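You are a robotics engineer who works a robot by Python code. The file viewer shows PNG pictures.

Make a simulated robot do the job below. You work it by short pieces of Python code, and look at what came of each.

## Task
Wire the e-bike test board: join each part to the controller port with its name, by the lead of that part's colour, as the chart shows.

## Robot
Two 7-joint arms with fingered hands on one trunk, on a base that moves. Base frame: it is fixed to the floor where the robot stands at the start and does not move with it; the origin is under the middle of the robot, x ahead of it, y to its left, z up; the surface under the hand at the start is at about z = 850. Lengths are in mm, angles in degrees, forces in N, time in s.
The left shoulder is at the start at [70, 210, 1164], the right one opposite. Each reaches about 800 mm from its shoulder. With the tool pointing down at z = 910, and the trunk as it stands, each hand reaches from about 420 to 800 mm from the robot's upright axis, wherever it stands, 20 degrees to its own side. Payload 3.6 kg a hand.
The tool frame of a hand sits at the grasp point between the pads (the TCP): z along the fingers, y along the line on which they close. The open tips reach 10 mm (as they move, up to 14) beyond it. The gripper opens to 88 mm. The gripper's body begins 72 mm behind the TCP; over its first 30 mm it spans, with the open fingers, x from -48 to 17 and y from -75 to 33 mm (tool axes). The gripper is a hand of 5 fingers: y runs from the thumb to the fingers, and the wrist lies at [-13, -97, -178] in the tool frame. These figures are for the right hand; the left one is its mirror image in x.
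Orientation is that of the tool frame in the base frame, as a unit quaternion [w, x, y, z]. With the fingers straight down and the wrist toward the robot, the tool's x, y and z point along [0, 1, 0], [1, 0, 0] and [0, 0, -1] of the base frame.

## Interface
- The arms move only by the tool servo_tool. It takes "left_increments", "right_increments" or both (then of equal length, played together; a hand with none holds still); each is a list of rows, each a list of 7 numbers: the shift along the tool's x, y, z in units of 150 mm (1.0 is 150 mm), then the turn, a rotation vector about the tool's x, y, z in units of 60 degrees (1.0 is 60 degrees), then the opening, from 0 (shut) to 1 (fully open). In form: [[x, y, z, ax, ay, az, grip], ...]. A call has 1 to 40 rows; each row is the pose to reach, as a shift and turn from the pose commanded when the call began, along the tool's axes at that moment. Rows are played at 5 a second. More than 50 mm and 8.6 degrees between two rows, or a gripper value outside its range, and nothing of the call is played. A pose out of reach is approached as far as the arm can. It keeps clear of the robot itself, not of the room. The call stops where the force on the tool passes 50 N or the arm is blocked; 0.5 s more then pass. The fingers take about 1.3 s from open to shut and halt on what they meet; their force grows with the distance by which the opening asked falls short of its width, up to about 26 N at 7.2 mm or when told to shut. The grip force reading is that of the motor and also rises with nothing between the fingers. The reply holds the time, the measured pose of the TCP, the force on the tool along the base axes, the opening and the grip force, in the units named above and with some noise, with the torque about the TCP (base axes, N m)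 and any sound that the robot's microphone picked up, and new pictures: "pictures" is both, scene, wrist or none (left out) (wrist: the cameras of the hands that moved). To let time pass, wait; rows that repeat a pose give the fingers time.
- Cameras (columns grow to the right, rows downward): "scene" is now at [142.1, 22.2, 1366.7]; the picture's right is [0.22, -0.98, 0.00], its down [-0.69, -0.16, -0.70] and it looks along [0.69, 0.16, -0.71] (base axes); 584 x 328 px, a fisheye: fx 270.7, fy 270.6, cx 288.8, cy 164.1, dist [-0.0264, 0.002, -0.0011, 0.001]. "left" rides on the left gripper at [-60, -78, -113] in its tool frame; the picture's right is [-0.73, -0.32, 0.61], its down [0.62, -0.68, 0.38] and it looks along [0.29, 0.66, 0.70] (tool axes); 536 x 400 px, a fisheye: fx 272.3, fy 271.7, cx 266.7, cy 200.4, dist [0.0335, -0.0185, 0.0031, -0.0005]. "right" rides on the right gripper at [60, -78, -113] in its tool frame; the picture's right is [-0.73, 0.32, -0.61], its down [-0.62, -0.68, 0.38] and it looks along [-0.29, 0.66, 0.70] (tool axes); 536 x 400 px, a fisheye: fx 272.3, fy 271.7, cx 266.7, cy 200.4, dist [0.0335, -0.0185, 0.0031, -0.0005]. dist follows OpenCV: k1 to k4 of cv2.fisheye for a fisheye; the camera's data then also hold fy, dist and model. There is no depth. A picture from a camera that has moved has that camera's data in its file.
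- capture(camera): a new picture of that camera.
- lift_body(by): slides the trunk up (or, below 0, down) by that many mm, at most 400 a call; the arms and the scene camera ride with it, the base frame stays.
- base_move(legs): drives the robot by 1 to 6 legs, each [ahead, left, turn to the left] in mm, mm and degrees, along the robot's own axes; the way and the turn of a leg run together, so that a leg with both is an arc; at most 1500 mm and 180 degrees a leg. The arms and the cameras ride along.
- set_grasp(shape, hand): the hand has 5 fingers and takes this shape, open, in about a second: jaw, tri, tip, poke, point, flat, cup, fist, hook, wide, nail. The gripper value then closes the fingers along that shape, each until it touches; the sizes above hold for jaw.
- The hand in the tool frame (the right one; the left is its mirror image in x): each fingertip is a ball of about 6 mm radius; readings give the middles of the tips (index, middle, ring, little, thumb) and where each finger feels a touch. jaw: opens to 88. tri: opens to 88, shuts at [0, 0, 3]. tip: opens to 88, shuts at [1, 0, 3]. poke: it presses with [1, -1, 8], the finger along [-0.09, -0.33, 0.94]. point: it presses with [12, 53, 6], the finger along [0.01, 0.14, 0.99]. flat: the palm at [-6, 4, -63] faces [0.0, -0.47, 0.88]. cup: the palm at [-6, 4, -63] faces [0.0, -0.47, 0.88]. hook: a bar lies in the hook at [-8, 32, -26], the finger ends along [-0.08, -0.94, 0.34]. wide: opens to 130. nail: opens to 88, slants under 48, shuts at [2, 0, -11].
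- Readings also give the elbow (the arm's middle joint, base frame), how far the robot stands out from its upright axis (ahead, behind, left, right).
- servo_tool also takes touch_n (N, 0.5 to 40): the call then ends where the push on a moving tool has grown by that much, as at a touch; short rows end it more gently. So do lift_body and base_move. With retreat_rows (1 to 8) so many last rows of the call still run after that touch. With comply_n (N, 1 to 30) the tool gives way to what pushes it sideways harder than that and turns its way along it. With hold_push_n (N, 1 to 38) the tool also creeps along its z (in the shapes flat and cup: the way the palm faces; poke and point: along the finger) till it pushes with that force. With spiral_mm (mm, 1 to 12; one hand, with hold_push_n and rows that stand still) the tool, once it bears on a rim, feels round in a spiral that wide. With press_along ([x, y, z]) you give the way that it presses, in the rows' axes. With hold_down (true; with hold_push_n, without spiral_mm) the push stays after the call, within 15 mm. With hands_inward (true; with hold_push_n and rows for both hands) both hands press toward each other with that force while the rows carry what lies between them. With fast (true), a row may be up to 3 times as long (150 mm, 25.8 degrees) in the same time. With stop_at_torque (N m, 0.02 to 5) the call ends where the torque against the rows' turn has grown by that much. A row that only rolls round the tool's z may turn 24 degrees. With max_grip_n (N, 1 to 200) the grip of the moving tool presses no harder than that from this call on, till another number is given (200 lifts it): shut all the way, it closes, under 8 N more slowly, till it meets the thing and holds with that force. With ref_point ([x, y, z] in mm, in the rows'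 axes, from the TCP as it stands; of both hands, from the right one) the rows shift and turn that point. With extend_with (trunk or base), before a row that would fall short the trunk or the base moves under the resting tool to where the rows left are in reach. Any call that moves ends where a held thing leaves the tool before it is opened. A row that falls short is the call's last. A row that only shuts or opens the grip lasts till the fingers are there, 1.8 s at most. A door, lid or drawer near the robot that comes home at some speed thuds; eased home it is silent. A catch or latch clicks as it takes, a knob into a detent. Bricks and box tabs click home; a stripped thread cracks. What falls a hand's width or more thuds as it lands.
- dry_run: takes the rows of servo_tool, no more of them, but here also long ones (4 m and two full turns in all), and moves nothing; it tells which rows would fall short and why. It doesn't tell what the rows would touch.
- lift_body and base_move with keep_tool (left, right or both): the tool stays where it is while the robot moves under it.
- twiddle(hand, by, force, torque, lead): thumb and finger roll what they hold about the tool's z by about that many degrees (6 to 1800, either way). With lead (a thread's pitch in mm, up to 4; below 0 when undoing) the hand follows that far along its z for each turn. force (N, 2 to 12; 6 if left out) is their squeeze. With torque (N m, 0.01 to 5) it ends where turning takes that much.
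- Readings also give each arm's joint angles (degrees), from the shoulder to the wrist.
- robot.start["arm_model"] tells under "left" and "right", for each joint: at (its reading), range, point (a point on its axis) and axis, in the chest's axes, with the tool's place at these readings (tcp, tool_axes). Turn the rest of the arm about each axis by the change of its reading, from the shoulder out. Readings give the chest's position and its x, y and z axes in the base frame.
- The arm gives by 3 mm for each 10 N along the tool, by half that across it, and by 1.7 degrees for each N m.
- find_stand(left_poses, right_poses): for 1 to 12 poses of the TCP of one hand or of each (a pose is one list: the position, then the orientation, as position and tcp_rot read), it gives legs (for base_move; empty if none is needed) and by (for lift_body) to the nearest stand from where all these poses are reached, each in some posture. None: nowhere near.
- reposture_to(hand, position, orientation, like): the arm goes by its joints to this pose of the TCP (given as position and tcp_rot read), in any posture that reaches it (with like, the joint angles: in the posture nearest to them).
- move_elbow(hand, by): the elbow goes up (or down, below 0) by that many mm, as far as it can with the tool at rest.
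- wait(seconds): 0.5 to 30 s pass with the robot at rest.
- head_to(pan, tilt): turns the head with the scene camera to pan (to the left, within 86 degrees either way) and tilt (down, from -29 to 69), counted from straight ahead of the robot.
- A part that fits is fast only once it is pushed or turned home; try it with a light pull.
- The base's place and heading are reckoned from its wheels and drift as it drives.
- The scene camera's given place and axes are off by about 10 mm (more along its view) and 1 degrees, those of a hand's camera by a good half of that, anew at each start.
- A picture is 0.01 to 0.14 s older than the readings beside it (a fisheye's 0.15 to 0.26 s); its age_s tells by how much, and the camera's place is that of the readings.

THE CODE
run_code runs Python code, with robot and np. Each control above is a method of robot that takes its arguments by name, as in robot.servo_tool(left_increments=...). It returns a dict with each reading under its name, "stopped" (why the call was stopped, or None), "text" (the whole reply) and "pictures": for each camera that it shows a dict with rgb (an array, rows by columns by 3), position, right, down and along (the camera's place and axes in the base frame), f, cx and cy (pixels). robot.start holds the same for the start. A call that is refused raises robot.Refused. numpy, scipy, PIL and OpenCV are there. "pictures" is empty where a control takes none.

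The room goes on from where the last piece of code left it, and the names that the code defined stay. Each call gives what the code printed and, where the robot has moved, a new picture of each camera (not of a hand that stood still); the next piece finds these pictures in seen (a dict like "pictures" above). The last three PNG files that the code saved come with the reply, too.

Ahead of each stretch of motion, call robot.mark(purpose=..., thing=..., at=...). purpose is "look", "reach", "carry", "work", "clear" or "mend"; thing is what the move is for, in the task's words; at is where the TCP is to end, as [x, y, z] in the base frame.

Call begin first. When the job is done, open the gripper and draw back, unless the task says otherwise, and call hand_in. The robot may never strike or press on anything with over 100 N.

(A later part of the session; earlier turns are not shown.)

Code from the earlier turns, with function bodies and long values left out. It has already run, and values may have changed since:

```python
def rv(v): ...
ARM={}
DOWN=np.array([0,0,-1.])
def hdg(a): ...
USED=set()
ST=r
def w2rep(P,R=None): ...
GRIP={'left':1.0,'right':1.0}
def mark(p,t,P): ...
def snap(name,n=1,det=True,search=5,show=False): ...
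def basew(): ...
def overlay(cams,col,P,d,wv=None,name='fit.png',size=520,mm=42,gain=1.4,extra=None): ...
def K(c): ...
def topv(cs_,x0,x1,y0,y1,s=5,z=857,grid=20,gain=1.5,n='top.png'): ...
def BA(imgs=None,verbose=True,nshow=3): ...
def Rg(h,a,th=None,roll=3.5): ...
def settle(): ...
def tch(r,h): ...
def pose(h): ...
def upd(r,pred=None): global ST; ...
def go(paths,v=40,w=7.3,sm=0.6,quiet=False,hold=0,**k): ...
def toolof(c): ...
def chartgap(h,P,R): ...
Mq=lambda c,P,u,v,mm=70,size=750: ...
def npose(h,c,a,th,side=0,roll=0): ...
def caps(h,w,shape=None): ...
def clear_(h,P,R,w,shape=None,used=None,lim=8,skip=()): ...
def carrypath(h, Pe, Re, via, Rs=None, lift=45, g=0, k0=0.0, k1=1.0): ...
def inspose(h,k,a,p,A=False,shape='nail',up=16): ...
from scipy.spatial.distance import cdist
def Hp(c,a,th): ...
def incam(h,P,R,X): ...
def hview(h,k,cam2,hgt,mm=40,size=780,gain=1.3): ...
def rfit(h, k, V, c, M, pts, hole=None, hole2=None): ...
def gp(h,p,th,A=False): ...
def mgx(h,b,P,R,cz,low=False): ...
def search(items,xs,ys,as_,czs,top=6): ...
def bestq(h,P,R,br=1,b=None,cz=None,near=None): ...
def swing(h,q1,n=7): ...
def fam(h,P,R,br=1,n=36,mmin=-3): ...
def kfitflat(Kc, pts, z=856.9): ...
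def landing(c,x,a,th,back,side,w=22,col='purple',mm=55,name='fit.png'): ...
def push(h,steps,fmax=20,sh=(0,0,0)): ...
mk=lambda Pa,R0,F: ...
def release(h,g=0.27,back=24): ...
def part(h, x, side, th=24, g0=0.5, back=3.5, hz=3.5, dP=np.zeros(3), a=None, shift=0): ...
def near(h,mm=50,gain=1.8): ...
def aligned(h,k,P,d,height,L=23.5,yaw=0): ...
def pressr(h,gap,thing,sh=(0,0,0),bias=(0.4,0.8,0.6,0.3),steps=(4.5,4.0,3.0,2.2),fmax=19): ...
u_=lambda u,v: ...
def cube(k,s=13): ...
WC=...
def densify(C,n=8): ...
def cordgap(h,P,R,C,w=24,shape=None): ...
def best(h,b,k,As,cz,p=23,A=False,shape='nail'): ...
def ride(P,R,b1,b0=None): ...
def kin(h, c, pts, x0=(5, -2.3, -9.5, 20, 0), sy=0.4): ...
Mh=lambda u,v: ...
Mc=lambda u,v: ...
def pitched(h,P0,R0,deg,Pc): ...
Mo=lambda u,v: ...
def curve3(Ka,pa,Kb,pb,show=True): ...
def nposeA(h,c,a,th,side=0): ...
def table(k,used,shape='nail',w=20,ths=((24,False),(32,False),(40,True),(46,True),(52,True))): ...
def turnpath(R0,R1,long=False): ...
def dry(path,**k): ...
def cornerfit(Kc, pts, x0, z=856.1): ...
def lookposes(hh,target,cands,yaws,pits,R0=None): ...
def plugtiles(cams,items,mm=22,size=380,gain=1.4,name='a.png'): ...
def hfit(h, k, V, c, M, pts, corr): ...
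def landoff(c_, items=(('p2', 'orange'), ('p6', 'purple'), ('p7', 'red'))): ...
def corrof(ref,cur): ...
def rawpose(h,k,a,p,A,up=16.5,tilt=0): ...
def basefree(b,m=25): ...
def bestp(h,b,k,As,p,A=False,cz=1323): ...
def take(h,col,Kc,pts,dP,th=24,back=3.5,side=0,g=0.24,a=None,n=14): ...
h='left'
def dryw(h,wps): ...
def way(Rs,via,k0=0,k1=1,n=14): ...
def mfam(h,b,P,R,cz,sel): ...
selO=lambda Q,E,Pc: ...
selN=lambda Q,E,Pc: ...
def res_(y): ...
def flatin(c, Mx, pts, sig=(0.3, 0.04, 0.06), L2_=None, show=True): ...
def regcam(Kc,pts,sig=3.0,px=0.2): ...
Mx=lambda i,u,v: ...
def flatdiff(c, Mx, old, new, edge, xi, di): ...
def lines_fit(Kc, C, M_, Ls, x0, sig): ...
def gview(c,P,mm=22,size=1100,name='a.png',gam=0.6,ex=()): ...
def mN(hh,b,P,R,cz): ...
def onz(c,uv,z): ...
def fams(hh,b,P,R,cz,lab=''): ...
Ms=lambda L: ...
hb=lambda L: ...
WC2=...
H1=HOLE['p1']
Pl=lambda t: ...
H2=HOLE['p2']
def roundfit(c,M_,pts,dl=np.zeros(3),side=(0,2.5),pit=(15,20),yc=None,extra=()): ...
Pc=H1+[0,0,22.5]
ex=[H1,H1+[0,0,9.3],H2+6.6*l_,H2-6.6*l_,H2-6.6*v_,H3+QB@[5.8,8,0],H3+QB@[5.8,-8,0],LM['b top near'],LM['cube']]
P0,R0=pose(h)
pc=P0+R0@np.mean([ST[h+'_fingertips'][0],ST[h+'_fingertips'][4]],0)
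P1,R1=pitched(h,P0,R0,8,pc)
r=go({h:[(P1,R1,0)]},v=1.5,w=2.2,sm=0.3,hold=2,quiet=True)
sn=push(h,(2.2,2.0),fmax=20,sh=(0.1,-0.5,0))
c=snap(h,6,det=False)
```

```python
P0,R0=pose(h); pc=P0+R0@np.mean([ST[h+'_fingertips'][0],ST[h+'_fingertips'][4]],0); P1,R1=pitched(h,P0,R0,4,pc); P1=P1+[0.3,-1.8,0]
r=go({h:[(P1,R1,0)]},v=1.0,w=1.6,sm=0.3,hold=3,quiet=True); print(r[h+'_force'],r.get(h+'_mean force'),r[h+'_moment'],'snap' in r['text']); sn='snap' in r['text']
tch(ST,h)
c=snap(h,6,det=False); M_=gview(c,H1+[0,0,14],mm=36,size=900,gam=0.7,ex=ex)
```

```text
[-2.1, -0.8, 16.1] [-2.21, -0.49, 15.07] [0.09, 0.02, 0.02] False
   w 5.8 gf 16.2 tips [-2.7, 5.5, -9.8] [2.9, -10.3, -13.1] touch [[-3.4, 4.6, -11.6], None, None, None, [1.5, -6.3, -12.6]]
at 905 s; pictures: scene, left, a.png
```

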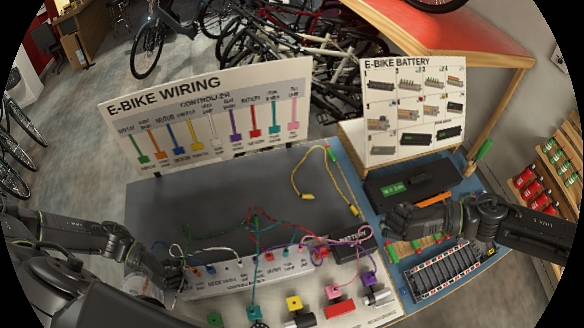

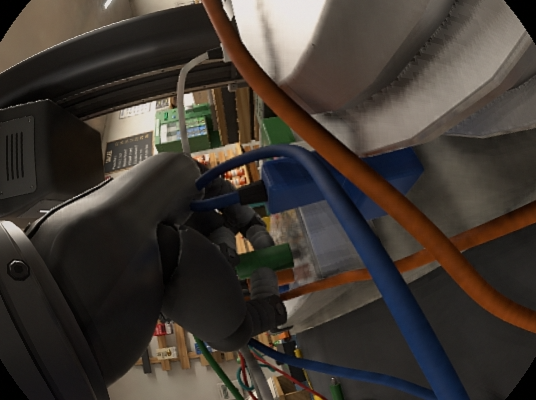

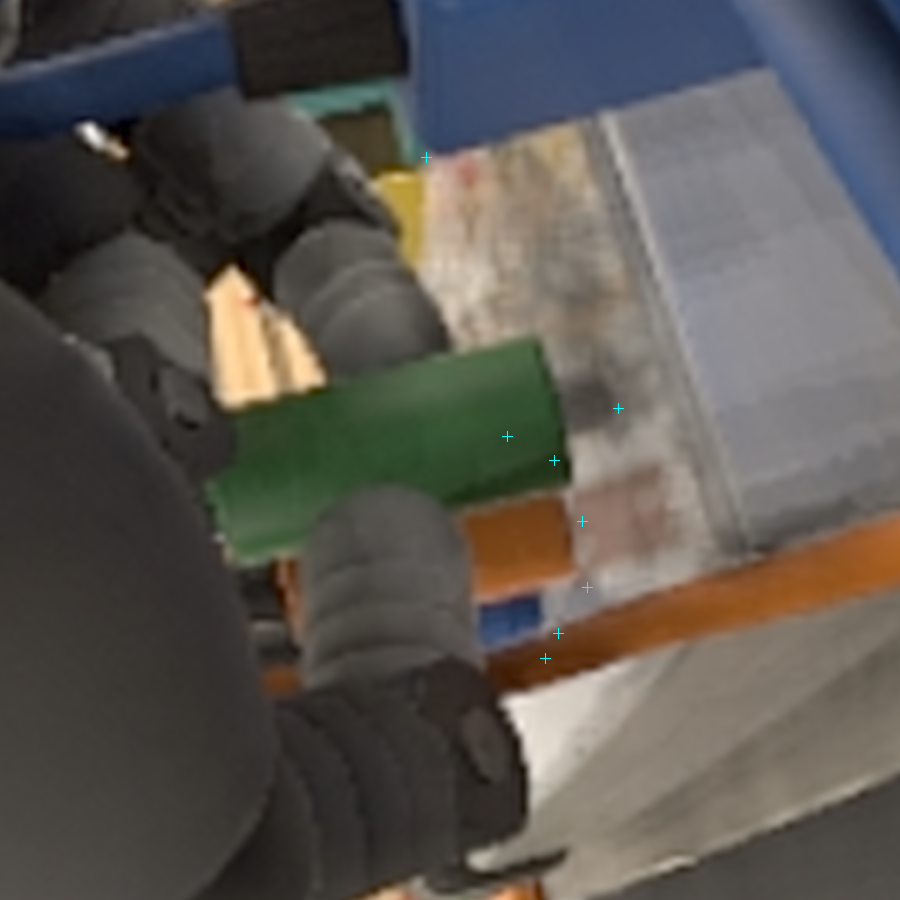

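```python
sn=push(h,(2.2,2.0),fmax=23,sh=(0.2,0.4,0)); tch(ST,h); print(ST[h+'_moment'])
c=snap(h,6,det=False); M_=gview(c,H1+[0,0,14],mm=36,size=900,gam=0.7,ex=ex)
```

```text
push [496.5 339.9 905.9] F [-1.8 -2.7 19. ] w 6.1 thumb [3.8, -11.4, -13.2]  
  push [497.2 340.3 904.9] F [-2.1 -1.9 19.3] w 6.2 thumb [3.8, -11.4, -13.2]  
   w 6.2 gf 15.9 tips [-3.1, 7.2, -10.9] [3.8, -11.4, -13.2] touch [[-3.0, 3.9, -10.7], None, None, None, [3.5, -6.6, -11.8]]
[0.23, 0.02, 0.05]
at 907 s; pictures: scene, a.png
```

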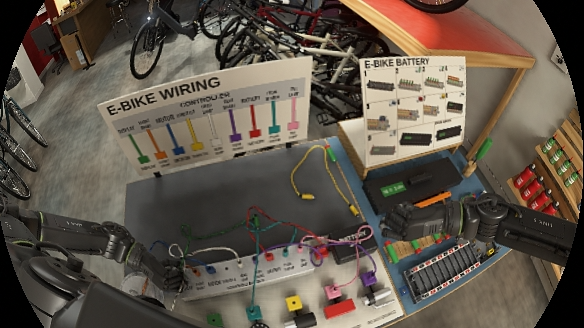

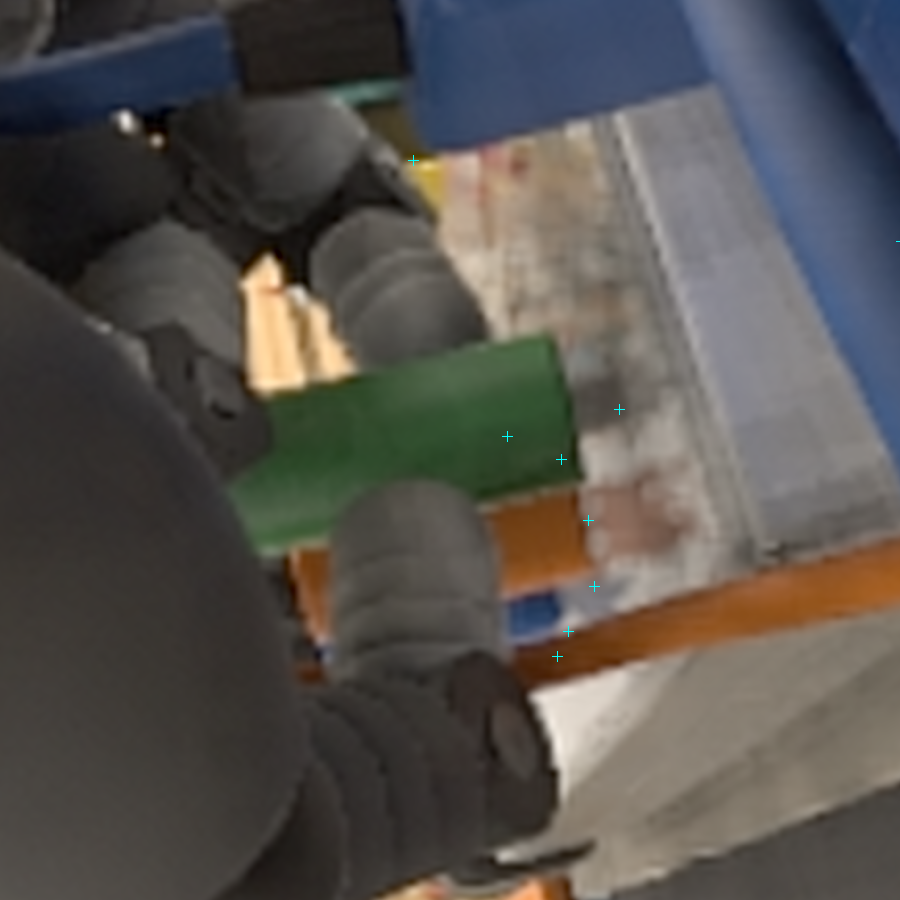

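```python
c1=snap('scene',16,search=5); c2=snap('right',8,det=False); BA(verbose=False)
overlay([K(c1),K(c2)],None,Pc,DOWN,mm=55,size=800,gain=1.8,extra=[H1+[0,0,z_] for z_ in (0,4.3,32.3)]+[H2+[0,0,z_] for z_ in (0,28,36)])
c=snap(h,10,det=False); M_=gview(c,H1+[0,0,4],mm=22,size=900,gam=0.9); r=settle(); print(r[h+'_mean force'],r[h+'_moment'],'snap' in r['text'])
Pt,Rt=toolof(c); print(Pt-H1,np.round(Rt,2),[Pt+Rt@np.array(t)-H1 for t in r[h+'_touch'] if t is not None])
```

```text
[-1.97, -1.09, 20.29] [0.19, 0.02, 0.06] False
[ -2.11 -10.16   8.64] [[ 0.18 -0.98  0.1 ]
 [-0.58 -0.19 -0.79]
 [ 0.79  0.09 -0.6 ]] [array([-7.63, -0.15, 13.5 ]), array([ 4.68, -0.73, 18.28])]
at 907 s; pictures: scene, fit.png, a.png
```

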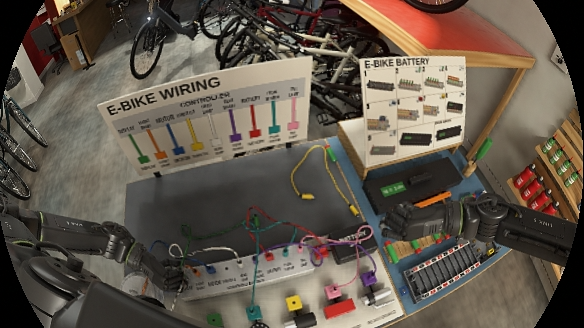

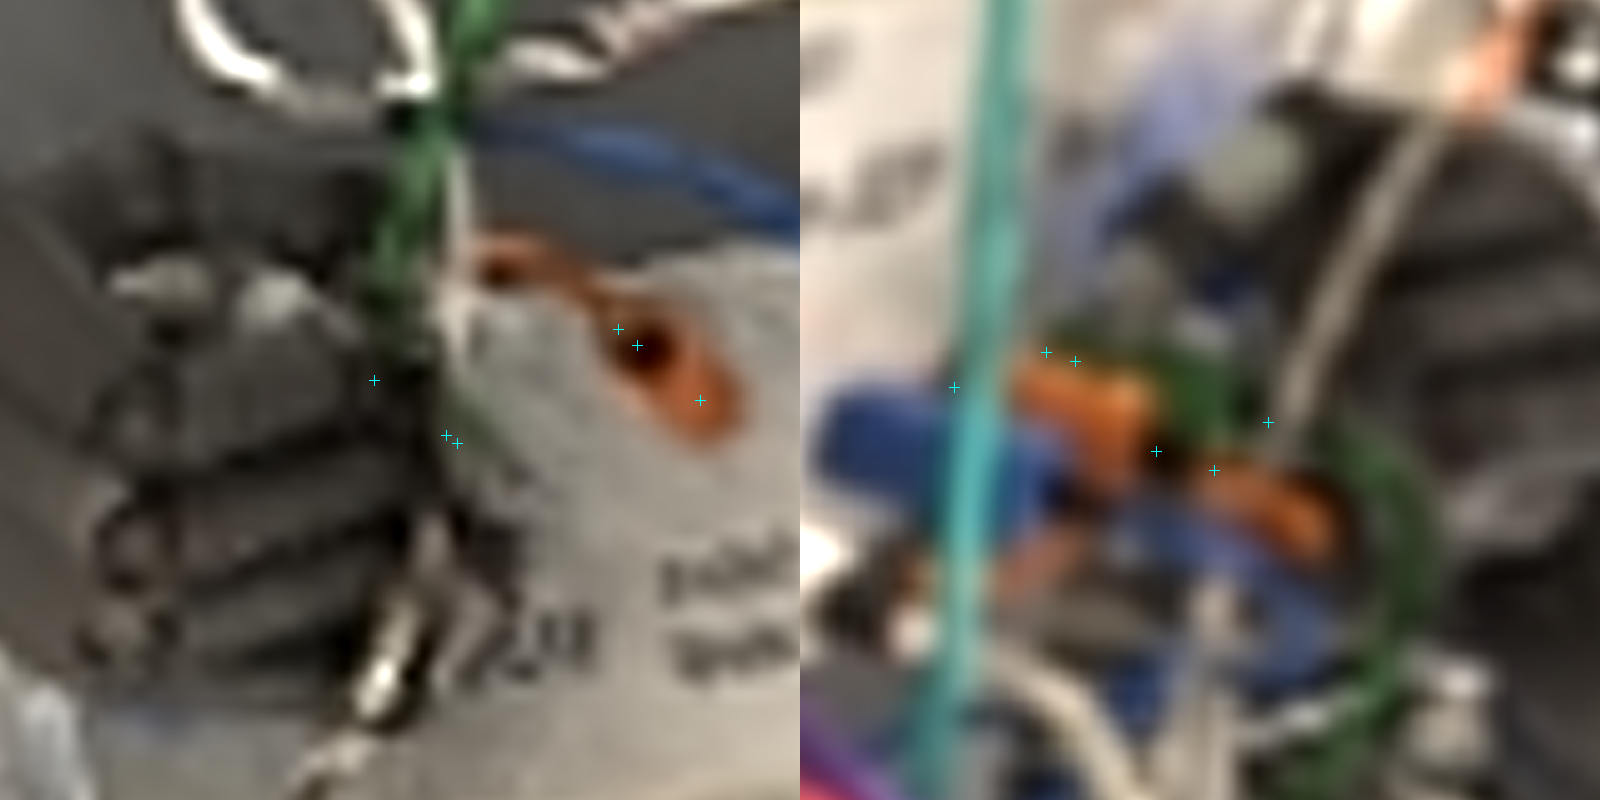

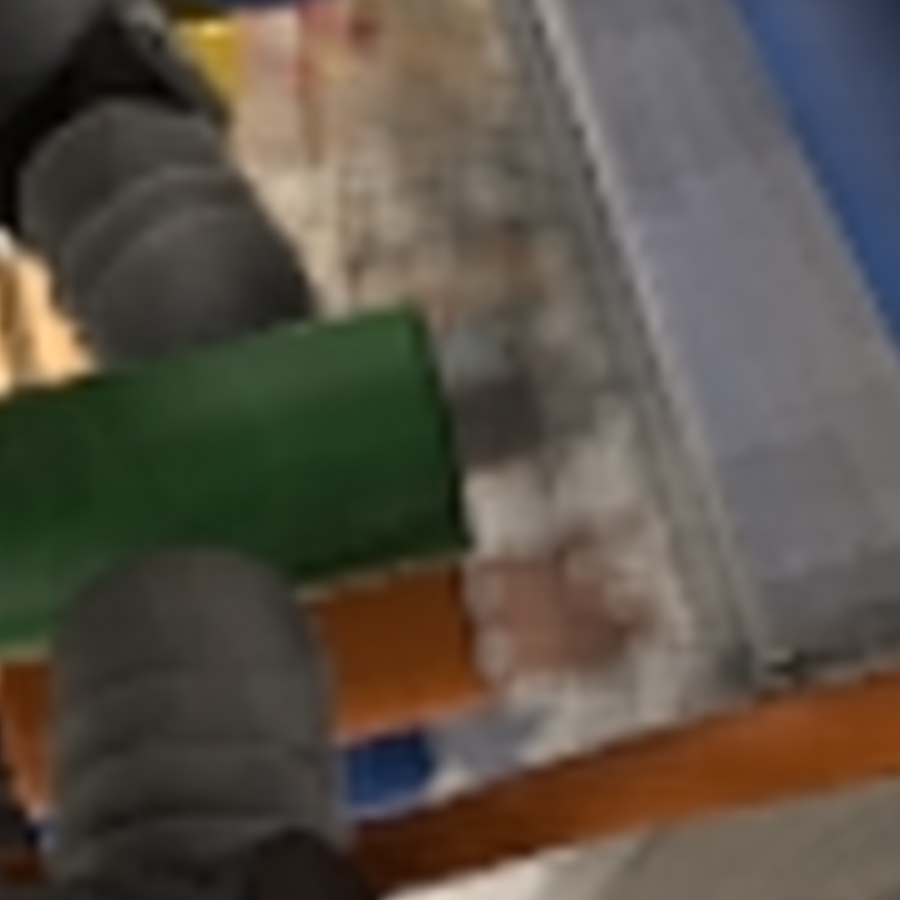

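```python
P0,R0=pose(h); Q_=rv([0,0,np.radians(-6)]); cen=H1+(P0-Pt)*[1,1,0]; P1=cen+[0.9,0,0]+Q_@(P0-cen); R1=Q_@R0
print(clear_(h,P1+[0,0,-2],R1,5,'nail',USED,lim=6))
r=go({h:[(P1,R1,0)]},v=1.0,w=2.0,sm=0.3,hold=3,quiet=True); print(r[h+'_force'],r.get(h+'_mean force'),r[h+'_moment'],'snap' in r['text']); sn='snap' in r['text']; tch(r,h)
c=snap(h,6,det=False); M_=gview(c,H1+[0,0,14],mm=36,size=900,gam=0.7,ex=ex)
```

```text
[(2.3, 'ctrl', 'th1')]
[-4.2, -1.4, 12.5] [-4.05, -1.66, 13.59] [0.31, 0.03, 0.09] True
   w 5.6 gf 16.4 tips [-2.6, 6.9, -9.7] [2.6, -11.2, -12.7] touch [[-2.6, 5.0, -10.1], None, None, None, [1.8, -6.7, -12.2]]
at 909 s; pictures: scene, left, a.png
```

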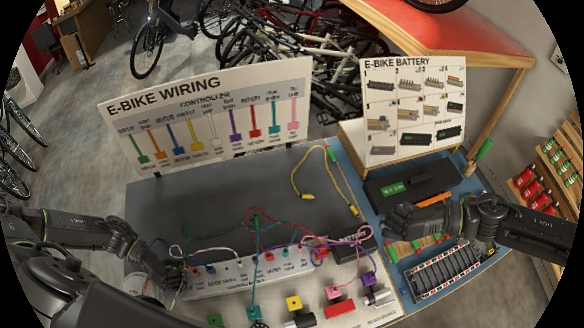

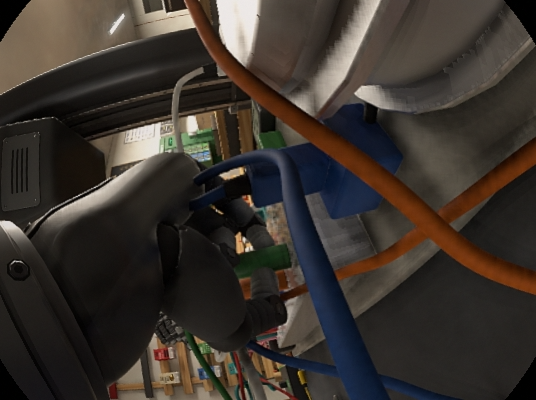

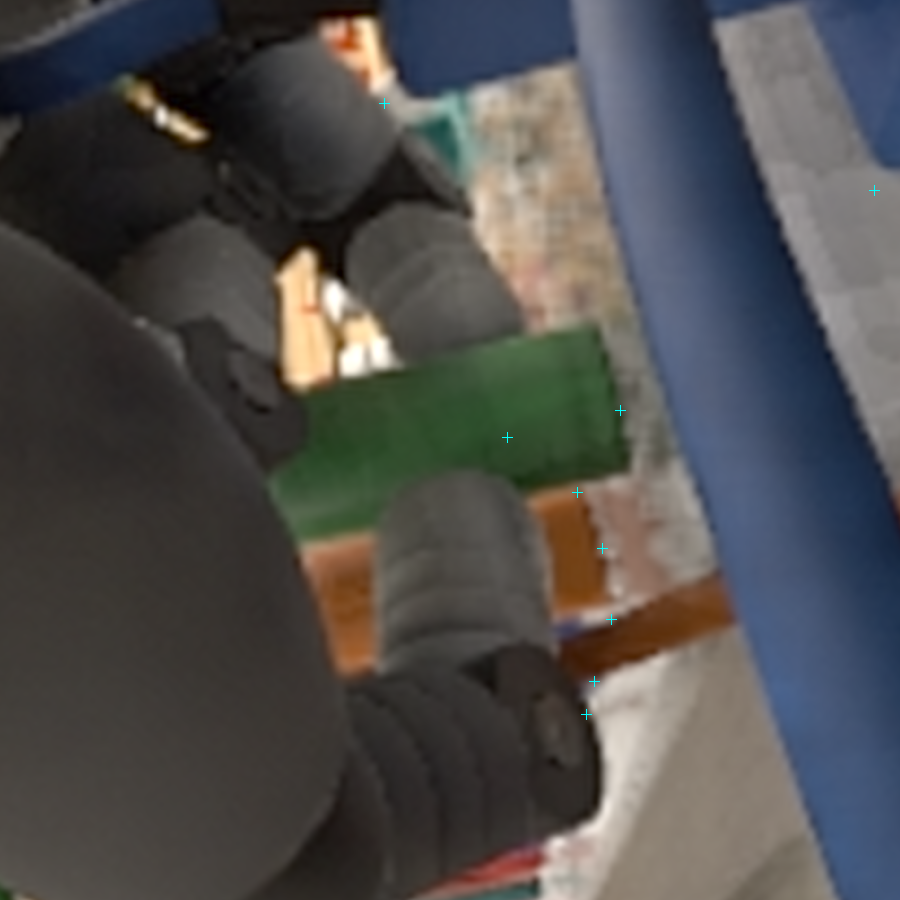

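```python
USED.add('p1'); P0,R0=pose(h); Q_=rv([0,0,np.radians(4)]); mark('clear','seated green plug',P0+[0,25,90])
r=go({h:[(cen+[-0.6,0.3,4.5]+Q_@(P0-cen),Q_@R0,0)]},v=2.5,sm=0.3,quiet=True); print(r[h+'_force'])
P0,R0=pose(h); r=upd(robot.servo_tool(left_increments=[[0,0,0,0,0,0,0.22]]),{h:w2rep(P0,R0)}); GRIP[h]=0.22; tch(r,h); print(r[h+'_force'])
P1,R1=pitched(h,P0,R0,8,P0)
path=[(P0+[-1,7,9],R0,0.22),(P0+[-2,17,26],R1,0.22),(P0+[0,28,60],R1,0.22),(P0+[6,30,100],R1,0.22)]; print(dry({h:path},v=10))
r=go({h:path},v=10,sm=0.5,touch_n=5)
c=snap(h,3,search=6); c1=snap('scene',8,search=6); BA(verbose=False); topv([c1],330,860,-170,520,s=1.7,grid=50,gain=1.5)
```

```text
[-3.3, -1.2, 3.3]
   w 21.2 gf 0.0 tips [-2.1, 16.5, -10.0] [-1.7, -17.3, -12.3] touch [None, [9.3, 2.2, -19.8], None, None, None]
[0.5, 3.7, 4.8]
(True, 'every row is in reach')
t 916.9 stopped: None | base [162.9, 197.6, -30.6] chest z 1326.6
  >> left joints allow a turn about the tool's z of [70.0, -180.0]
  left [ 503.55  370.97 1002.7 ] F [0.0, 0.3, -0.1] w 20.1 gf 0.2 q [ 16 105 -74 118 -23  56 -16]
at 917 s; pictures: scene, left, top.png
```

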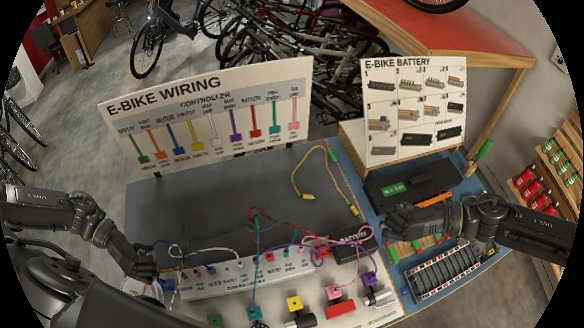

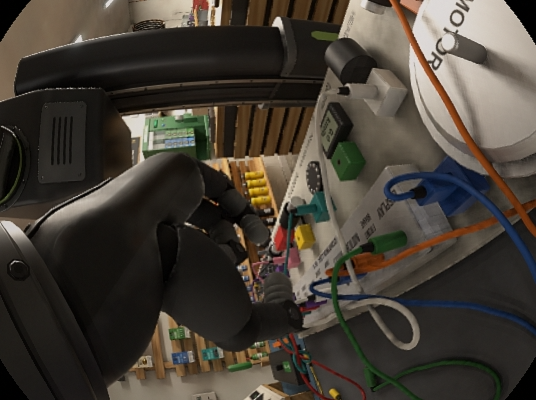

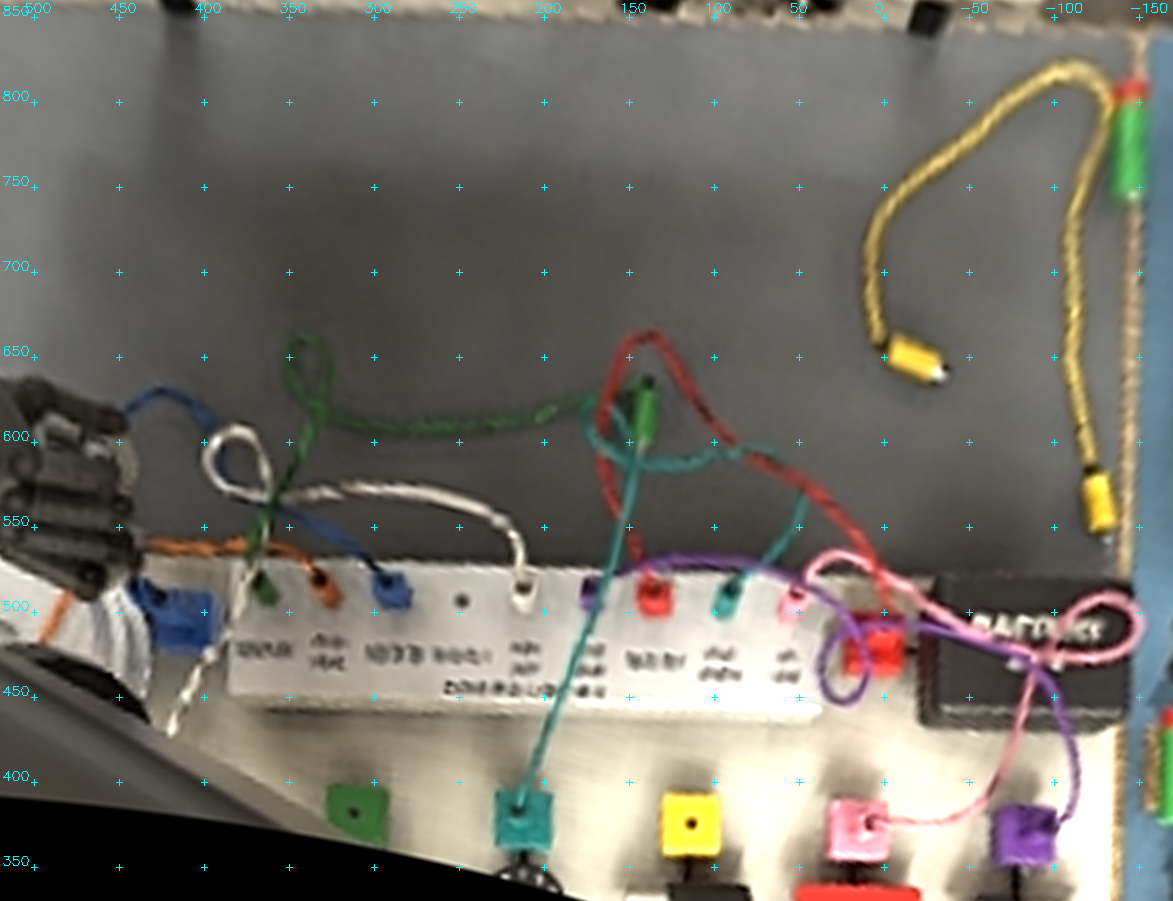

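```python
c=snap(h,4,search=6); c2=snap('right',8,det=False); c1=snap('scene',12,search=6); BA(verbose=False)
Pq=np.array([610,150,880.]); VV=[K(c1),K(c2),K(c)]; overlay(VV,None,Pq,DOWN,mm=125,size=640,gain=1.9,extra=[np.array([615,138,857.])])
```

```text
at 917 s; pictures: fit.png
```

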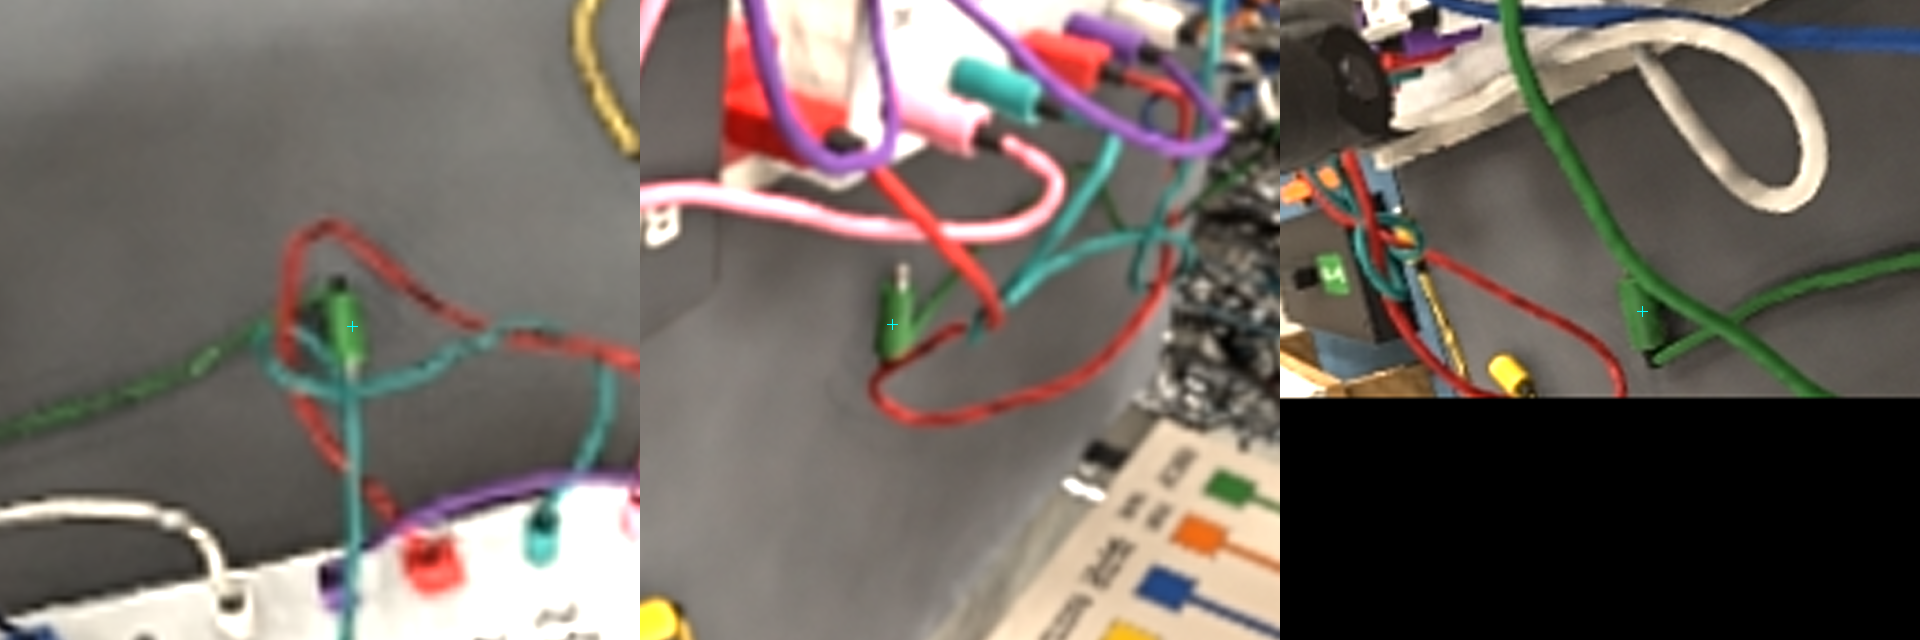

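```python
Mi=lambda i,L:[Mq(VV[i],Pq,u-640*i,v,125,640) for u,v in L]
print('red'); RC=curve3(VV[0],Mi(0,[(300,405),(288,330),(292,255),(330,228),(400,275),(470,325)]),VV[1],Mi(1,[(1165,285),(1120,345),(1050,392),(940,418),(880,400),(880,372),(920,348),(965,325)]))
GC=np.array([onz(VV[0],u,852.5)[0] for u in Mi(0,[(300,305),(260,325),(205,362),(100,402),(5,432)])]); print('green',np.round(GC))
Rh=rv(hdg(240)*np.radians(7))@Rg(h,240,25,0); print('thumb side dips',Rh[2,1]); tT=np.array([0.8,-38.5,-1.6])
T0=np.array([593,234,857.0]); Ph=T0-Rh@tT
X,r_,N=caps(h,66,'tip'); X=Ph+X@Rh.T
for nm,Cc in (('white',WC),('white2',WC2[4:]),('red',RC)):
    Ci=np.vstack([np.linspace(a,b,8) for a,b in zip(Cc,Cc[1:])]); D=cdist(X,Ci).min(1)-r_; print(nm,round(D.min()),N[D.argmin()])
print(clear_(h,Ph,Rh,66,'tip',USED,lim=25))
P0,R0=pose(h); path,an=carrypath(h,Ph+[0,0,30],Rh,[(590,330,1015),Ph+[6,4,110]],lift=10,g=0.75,k0=0,k1=0.8); print(an,dry({h:path},v=22))
print(dryw(h,[(p,R) for p,R,g in path]+[(Ph,Rh),(Ph+[65,28,0],Rh),(Ph+[130,68,0],Rh)]),chartgap(h,Ph+[130,68,0],Rh))
```

```text
red
   [547. 165. 947.] 15.1
   [572. 163. 954.] 0.3
   [611. 154. 934.] 0.2
   [648. 136. 881.] 0.1
   [586. 119. 947.] 0.3
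   [551. 103. 966.] 0.2
green [[633. 156. 852.]
 [628. 174. 852.]
 [618. 199. 852.]
 [612. 245. 852.]
 [609. 286. 852.]]
thumb side dips 0.12186934340514748
white 0 wrist
white2 13 wrist
red 52 idx2
[(-3.7, 'mat', 'th1')]
141.1199606876547 (True, 'every row is in reach')
every row is in reach 108.8587314065959
at 917 s; pictures: scene
```

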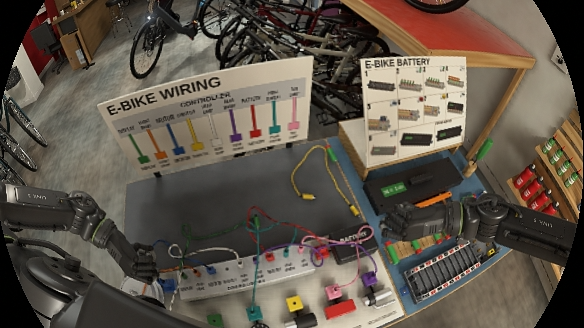

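```python
Rh=rv(hdg(228)*np.radians(7))@Rg(h,228,25,0); T0=np.array([596,236,857.0]); Ph=T0-Rh@tT
X,r_,N=caps(h,66,'tip'); X=Ph+X@Rh.T
for nm,Cc in (('white',WC),('white2',WC2[4:]),('red',RC)):
    Ci=np.vstack([np.linspace(a,b,8) for a,b in zip(Cc,Cc[1:])]); D=cdist(X,Ci).min(1)-r_; print(nm,round(D.min()),N[D.argmin()])
path,an=carrypath(h,Ph+[0,0,22],Rh,[(590,330,1018),Ph+[8,6,115],Ph+[2,1,60]],lift=10,g=0.75,k0=0,k1=0.7)
path=[(p,R,min(0.75,0.22+0.12*i)) for i,(p,R,g) in enumerate(path)]; print(an,dry({h:path},v=20))
mark('mend','green lead, out from under the red cord',Ph)
r=go({h:path},v=20); r=settle(); c=snap(h,2,det=False); Pt,Rt=toolof(c); th_=Pt+Rt@r[h+'_fingertips'][4]; print('thumb',th_,pose(h)[0]-Pt)
M_=gview(c,np.array([620,205,857.]),mm=90,size=900,gam=0.8,ex=[np.r_[th_[:2],851]])
```

```text
white 7 cam
white2 30 wrist
red 41 idx2
131.64931910560185 (True, 'every row is in reach')
t 923.1 stopped: None | base [162.9, 197.6, -30.6] chest z 1325.0
  >> left joints allow a turn about the tool's z of [0.0, -140.0]
  left [623.79 208.6  882.8 ] F [-0.5, 0.1, 0.1] w 65.6 gf 0.0 q [ 42  72 -95 108 -39 -10 133]
thumb [594.48 234.77 879.14] [ 0.91 -0.19 -0.45]
at 924 s; pictures: scene, left, a.png
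```

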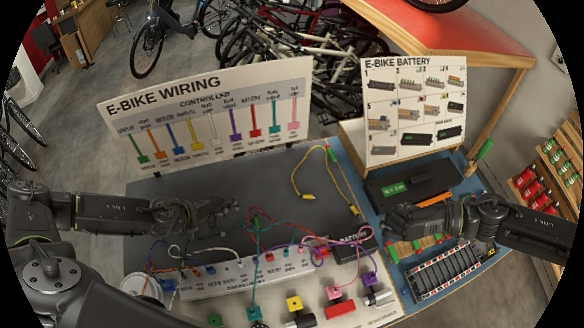

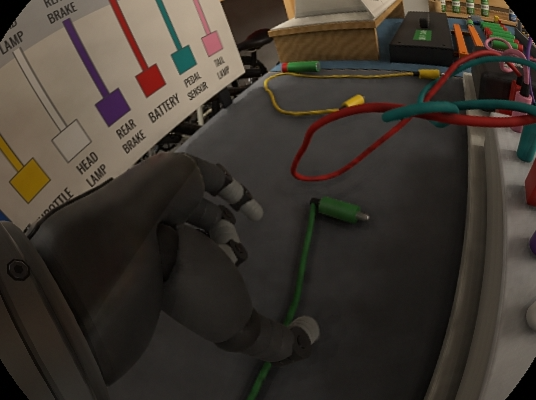

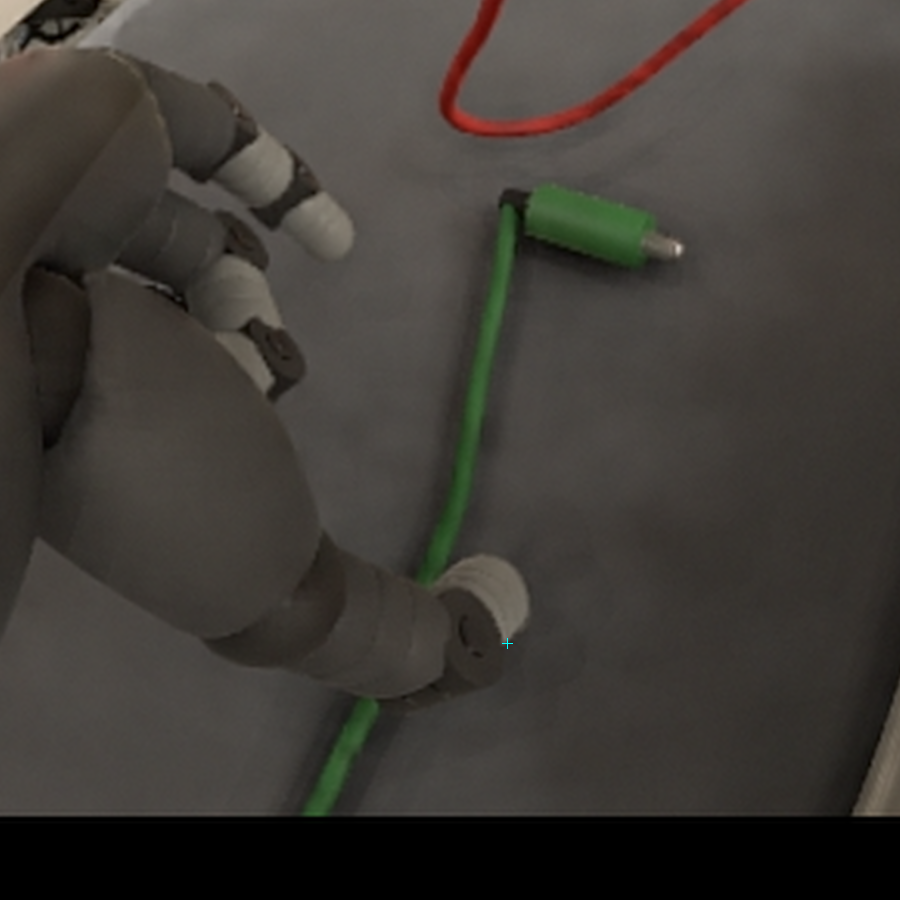

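```python
P0,R0=pose(h); Pd=P0+[0,0,-21.5]
r=go({h:[(Pd+[0,0,7],R0,0.75),(Pd,R0,0.75)]},v=5,sm=0.3,touch_n=2.5,quiet=True); print(pose(h)[0]-Pd,r[h+'_force'],r.get(h+'_touch'))
P0,R0=pose(h); up=np.array([0,0,1.0 if r['stopped'] else 0])
r=go({h:[(P0+up+[30,6,0],R0,0.75),(P0+up+[75,30,0],R0,0.75),(P0+up+[120,72,0],R0,0.75)]},v=12,sm=0.6,quiet=True); print(r[h+'_force'],r.get(h+'_touch'),r['stopped'])
c=snap(h,2,det=False); c1=snap('scene',8,search=6); BA(verbose=False); topv([c1,c],560,820,100,380,s=3,grid=20,gain=1.7)
```

```text
[-0.08  0.15  0.2 ] [0.9, 0.0, 1.5] [None, None, None, None, [3.3, -41.1, 7.2]]
[-0.4, -1.1, 2.1] [None, None, None, None, [3.9, -40.2, 5.2]] None
at 929 s; pictures: scene, left, top.png
```

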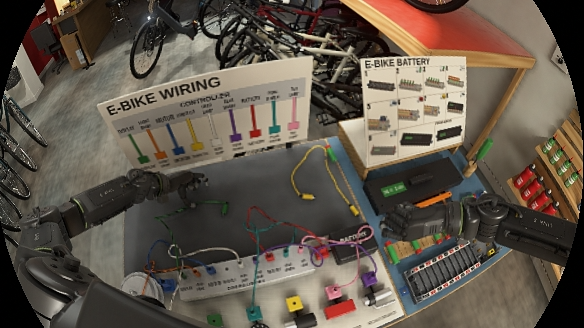

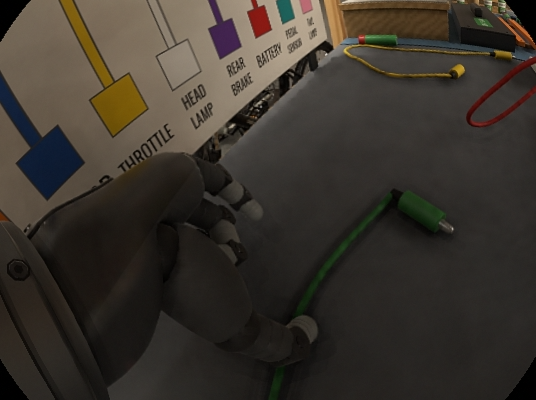

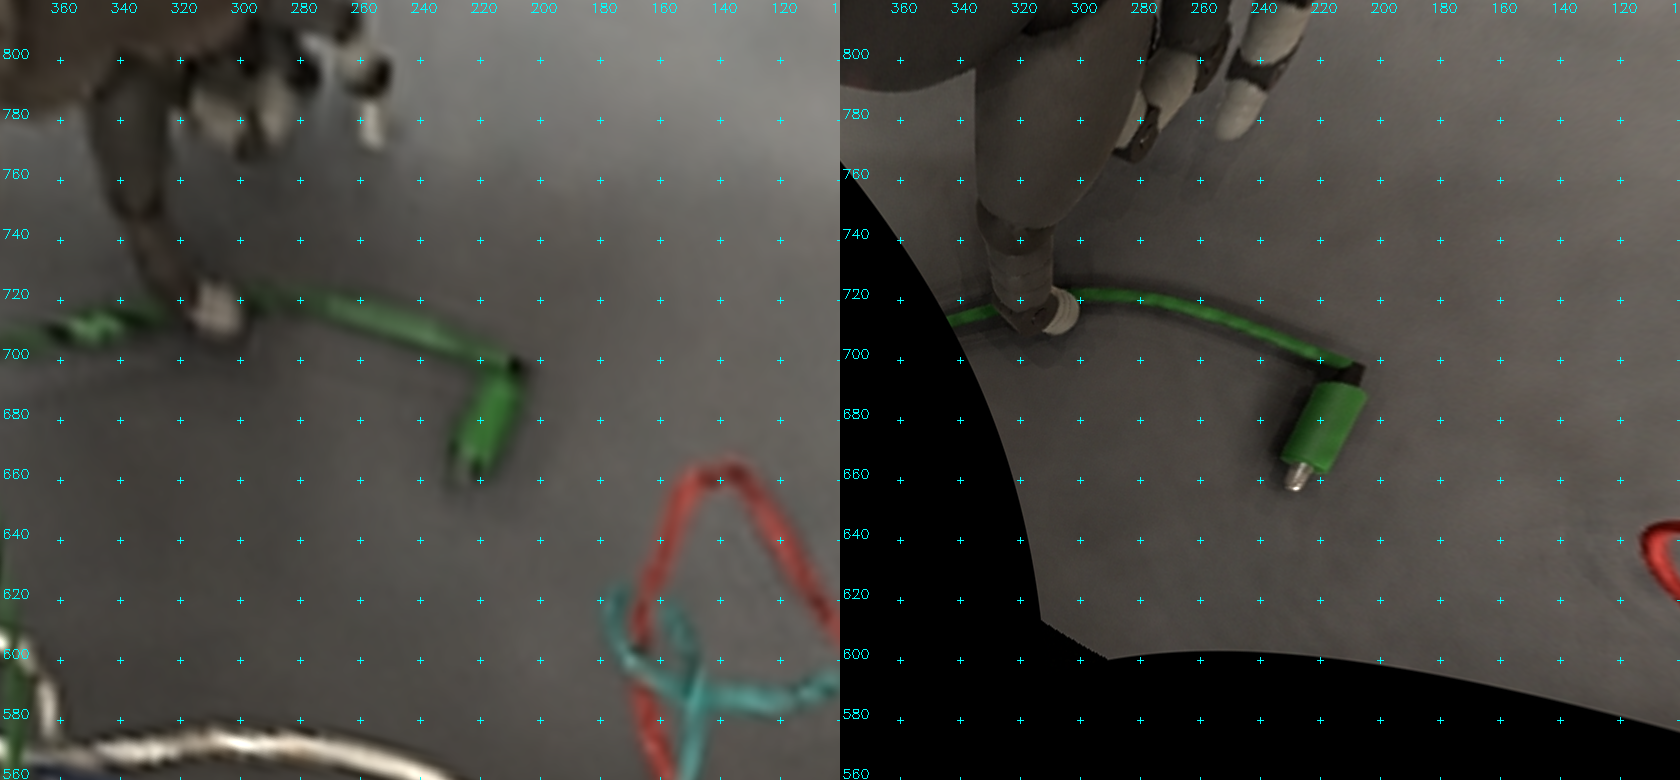

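```python
b=basew(); cz=ST['chest position'][2]; print(b,cz,ST['left_joint angles'])
for th,A in ((25,False),(15,False),(38,True)):
    P,R=(nposeA if A else npose)(h,[681,217,855],153,th); fams(h,b,P,R,cz,'grasp %s%d'%('A' if A else 'B',th)); print('    chart',round(chartgap(h,P,R)),'wrist',np.round(P+R@ARM[h]['wt']))
for a_ in (-75,-58,-45,-20,0,20,45,70,95):
    P,R=inspose(h,'green',a_,28); fams(h,b,P,R,cz,'B28 %d %s'%(a_,clear_(h,P,R,14,'nail',USED,lim=3)[:2]))
for a_ in (-135,-110,-90,-70,-45,-20,0,30,60,90,120):
    P,R=inspose(h,'green',a_,44,True); fams(h,b,P,R,cz,'A44 %d %s'%(a_,clear_(h,P,R,14,'nail',USED,lim=3)[:2]))
```

```text
[164.89 199.27 -30.17] 1326.0 [16.0, 63.9, -50.2, 76.2, -42.9, 24.4, 126.7]
grasp B25 | out+ m12 [68, 33, -130, 43, -17, 69, 79] | out- m9 [62, 36, -113, 43, 148, -71, -96]
    chart 5 wrist [ 799.  264. 1000.]
grasp B15 | out+ m25 [68, 43, -122, 59, -28, 55, 79] | out- m21 [59, 45, -102, 59, 135, -60, -94] | in+ m2 [77, 1, 145, 59, 80, 76, 36] | in- m2 [77, 1, 145, 59, -100, -76, -144]
    chart 29 wrist [ 776.  276. 1012.]
grasp A38
    chart 81 wrist [719.  91. 996.]
B28 -75 [(-19.0, 'motor', 'cam')] | out+ m28 [-28, 78, -53, 115, -10, 33, -57] | out- m12 [-54, 68, -20, 115, 145, -38, 144] | in+ m18 [152, 102, 127, 115, -10, 33, -57]
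B28 -58 [] | out+ m26 [-32, 77, -57, 117, 26, 32, -89] | out- m25 [25, 77, -122, 117, -132, -40, 73] | in+ m22 [148, 103, 123, 117, 26, 32, -89] | in- m10 [148, 103, 123, 117, -154, -32, 91]
B28 -45 [(-0.9, 'part_orange', 'cam')] | out+ m25 [-22, 75, -74, 118, 53, 40, -113] | out- m25 [-22, 75, -74, 118, -127, -40, 67] | in+ m17 [137, 108, 129, 118, 44, 35, -106] | in- m17 [137, 108, 129, 118, -136, -35, 74]
B28 -20 [] | out+ m23 [-42, 64, -59, 120, 71, 51, -129] | out- m23 [-42, 64, -59, 120, -109, -51, 51] | in+ m24 [138, 116, 121, 120, 71, 51, -129] | in- m24 [138, 116, 121, 120, -109, -51, 51]
B28 0 [] | out+ m16 [-49, 51, -52, 120, 78, 59, -135] | out- m16 [-49, 51, -52, 120, -102, -59, 45] | in+ m17 [131, 129, 128, 120, 78, 59, -135] | in- m17 [131, 129, 128, 120, -102, -59, 45]
B28 20 [] | out+ m13 [-52, 37, -48, 119, 82, 68, -140] | out- m13 [-52, 37, -48, 119, -98, -68, 40] | in+ m6 [134, 139, 124, 119, 86, 74, -141] | in- m6 [134, 139, 124, 119, -94, -74, 39]
B28 45 [] | out+ m9 [-56, 15, -37, 117, 81, 71, -142] | out- m9 [-56, 15, -37, 117, -99, -71, 38]
B28 70 []
B28 95 []
A44 -135 [(1.2, 'ctrl', 'lit')] | out+ m23 [-42, 78, -43, 120, 50, 21, 28] | out- m20 [-42, 78, -43, 120, -130, -21, -152] | in+ m10 [138, 102, 137, 120, 50, 21, 28] | in- m10 [138, 102, 137, 120, -130, -21, -152]
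A44 -110 [] | out+ m21 [-40, 73, -56, 122, 85, 42, 1] | in+ m21 [140, 107, 124, 122, 85, 42, 1]
A44 -90 [(0.7, 'plug_white', 'palm2')] | out+ m20 [-37, 66, -65, 123, 96, 61, -4] | in+ m20 [143, 114, 115, 123, 96, 61, -4]
A44 -70 [] | out+ m12 [-54, 50, -46, 123, 97, 65, -7] | out- m0 [-65, 40, -31, 123, -89, -51, 172] | in+ m13 [126, 130, 134, 123, 97, 65, -7]
A44 -45 [] | out+ m6 [-60, 28, -37, 122, 97, 70, -9] | out- m1 [-64, 23, -31, 122, -87, -63, 170]
A44 -20 [(0.1, 'part_green', 'lit')] | out+ m4 [-61, 5, -30, 120, 94, 75, -9] | out- m1 [-61, 5, -30, 120, -86, -75, 171]
A44 0 [(0.1, 'part_green', 'lit')]
A44 30 [(0.1, 'part_green', 'lit')]
A44 60 [(0.2, 'part_green', 'lit')] | out+ m4 [70, 11, -142, 112, -80, 74, 115] | out- m4 [70, 11, -142, 112, 100, -74, -65]
A44 90 [(0.6, 'plug_teal', 'palm2')] | out+ m10 [66, 31, -132, 110, -75, 71, 118] | out- m10 [66, 31, -132, 110, 105, -71, -62]
A44 120 [] | out+ m18 [59, 50, -121, 110, -70, 63, 120] | out- m18 [59, 50, -121, 110, 110, -63, -60]
at 929 s; pictures: none, as the robot has not moved
```

```python
P0,R0=pose(h); tb=P0+R0@ST[h+'_fingertips'][4]; print(tb); D_=lambda x,y:P0+[x-tb[0],y-tb[1],2.0]
mark('work','green plug, turned for the pinch',D_(660,200))
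r=go({h:[(D_(tb[0]-8,tb[1]-6),R0,0.75),(D_(668,258),R0,0.75),(D_(661,236),R0,0.75)]},v=14,sm=0.6,quiet=True)
r=go({h:[(D_(659,215),R0,0.75),(D_(662,196),R0,0.75)]},v=8,sm=0.5,quiet=True); print(r[h+'_force'],r.get(h+'_touch'))
c=snap(h,2,det=False); Kc=K(c); Pt,Rt=toolof(c); dP=pose(h)[0]-Pt; topv([c],600,780,120,300,s=4.5,grid=20,gain=1.8)
```

```text
[715.22 306.64 857.72]
[-1.1, 2.1, 2.0] None
at 933 s; pictures: scene, left, top.png
```

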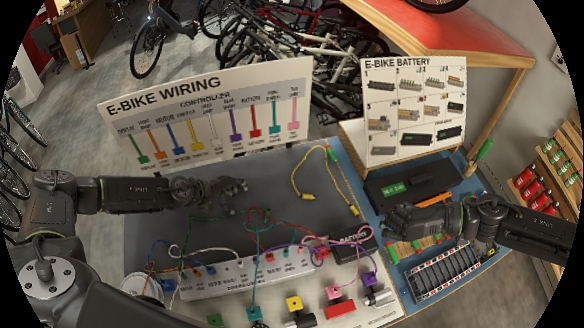

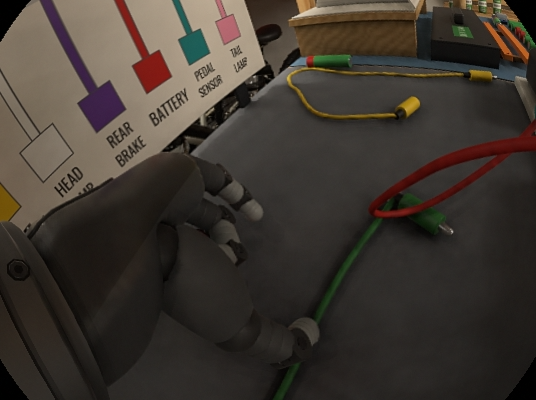

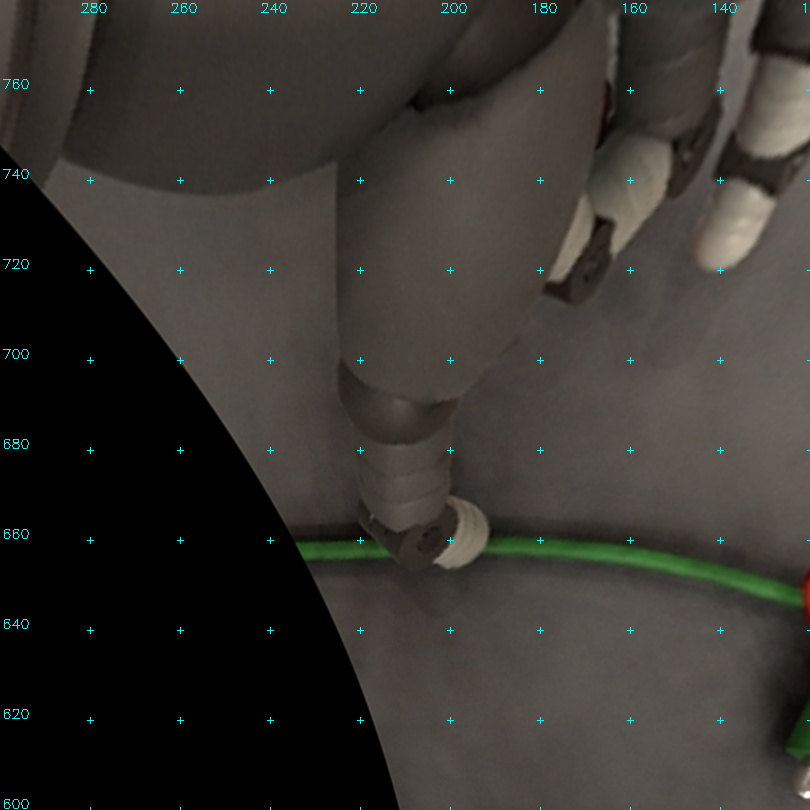

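```python
mark('mend','green lead, out from under the red cord',D_(722,300))
r=go({h:[(D_(680,232)-[0,0,0.7],R0,0.75),(D_(724,302)-[0,0,0.7],R0,0.75)]},v=14,sm=0.6,quiet=True); print(r[h+'_force'])
r=go({h:[(D_(724,302)+[0,0,12],R0,0.75),(D_(708,285)+[0,0,17],R0,0.75)]},v=8,sm=0.5,quiet=True); r=settle(); print(r[h+'_force'])
c=snap(h,2,det=False); Kc=K(c); Pt,Rt=toolof(c); dP=pose(h)[0]-Pt; topv([c],600,780,140,320,s=4.5,grid=20,gain=1.8)
```

```text
[0.0, -0.9, 3.0]
[0.3, 0.4, -0.1]
at 938 s; pictures: scene, left, top.png
```

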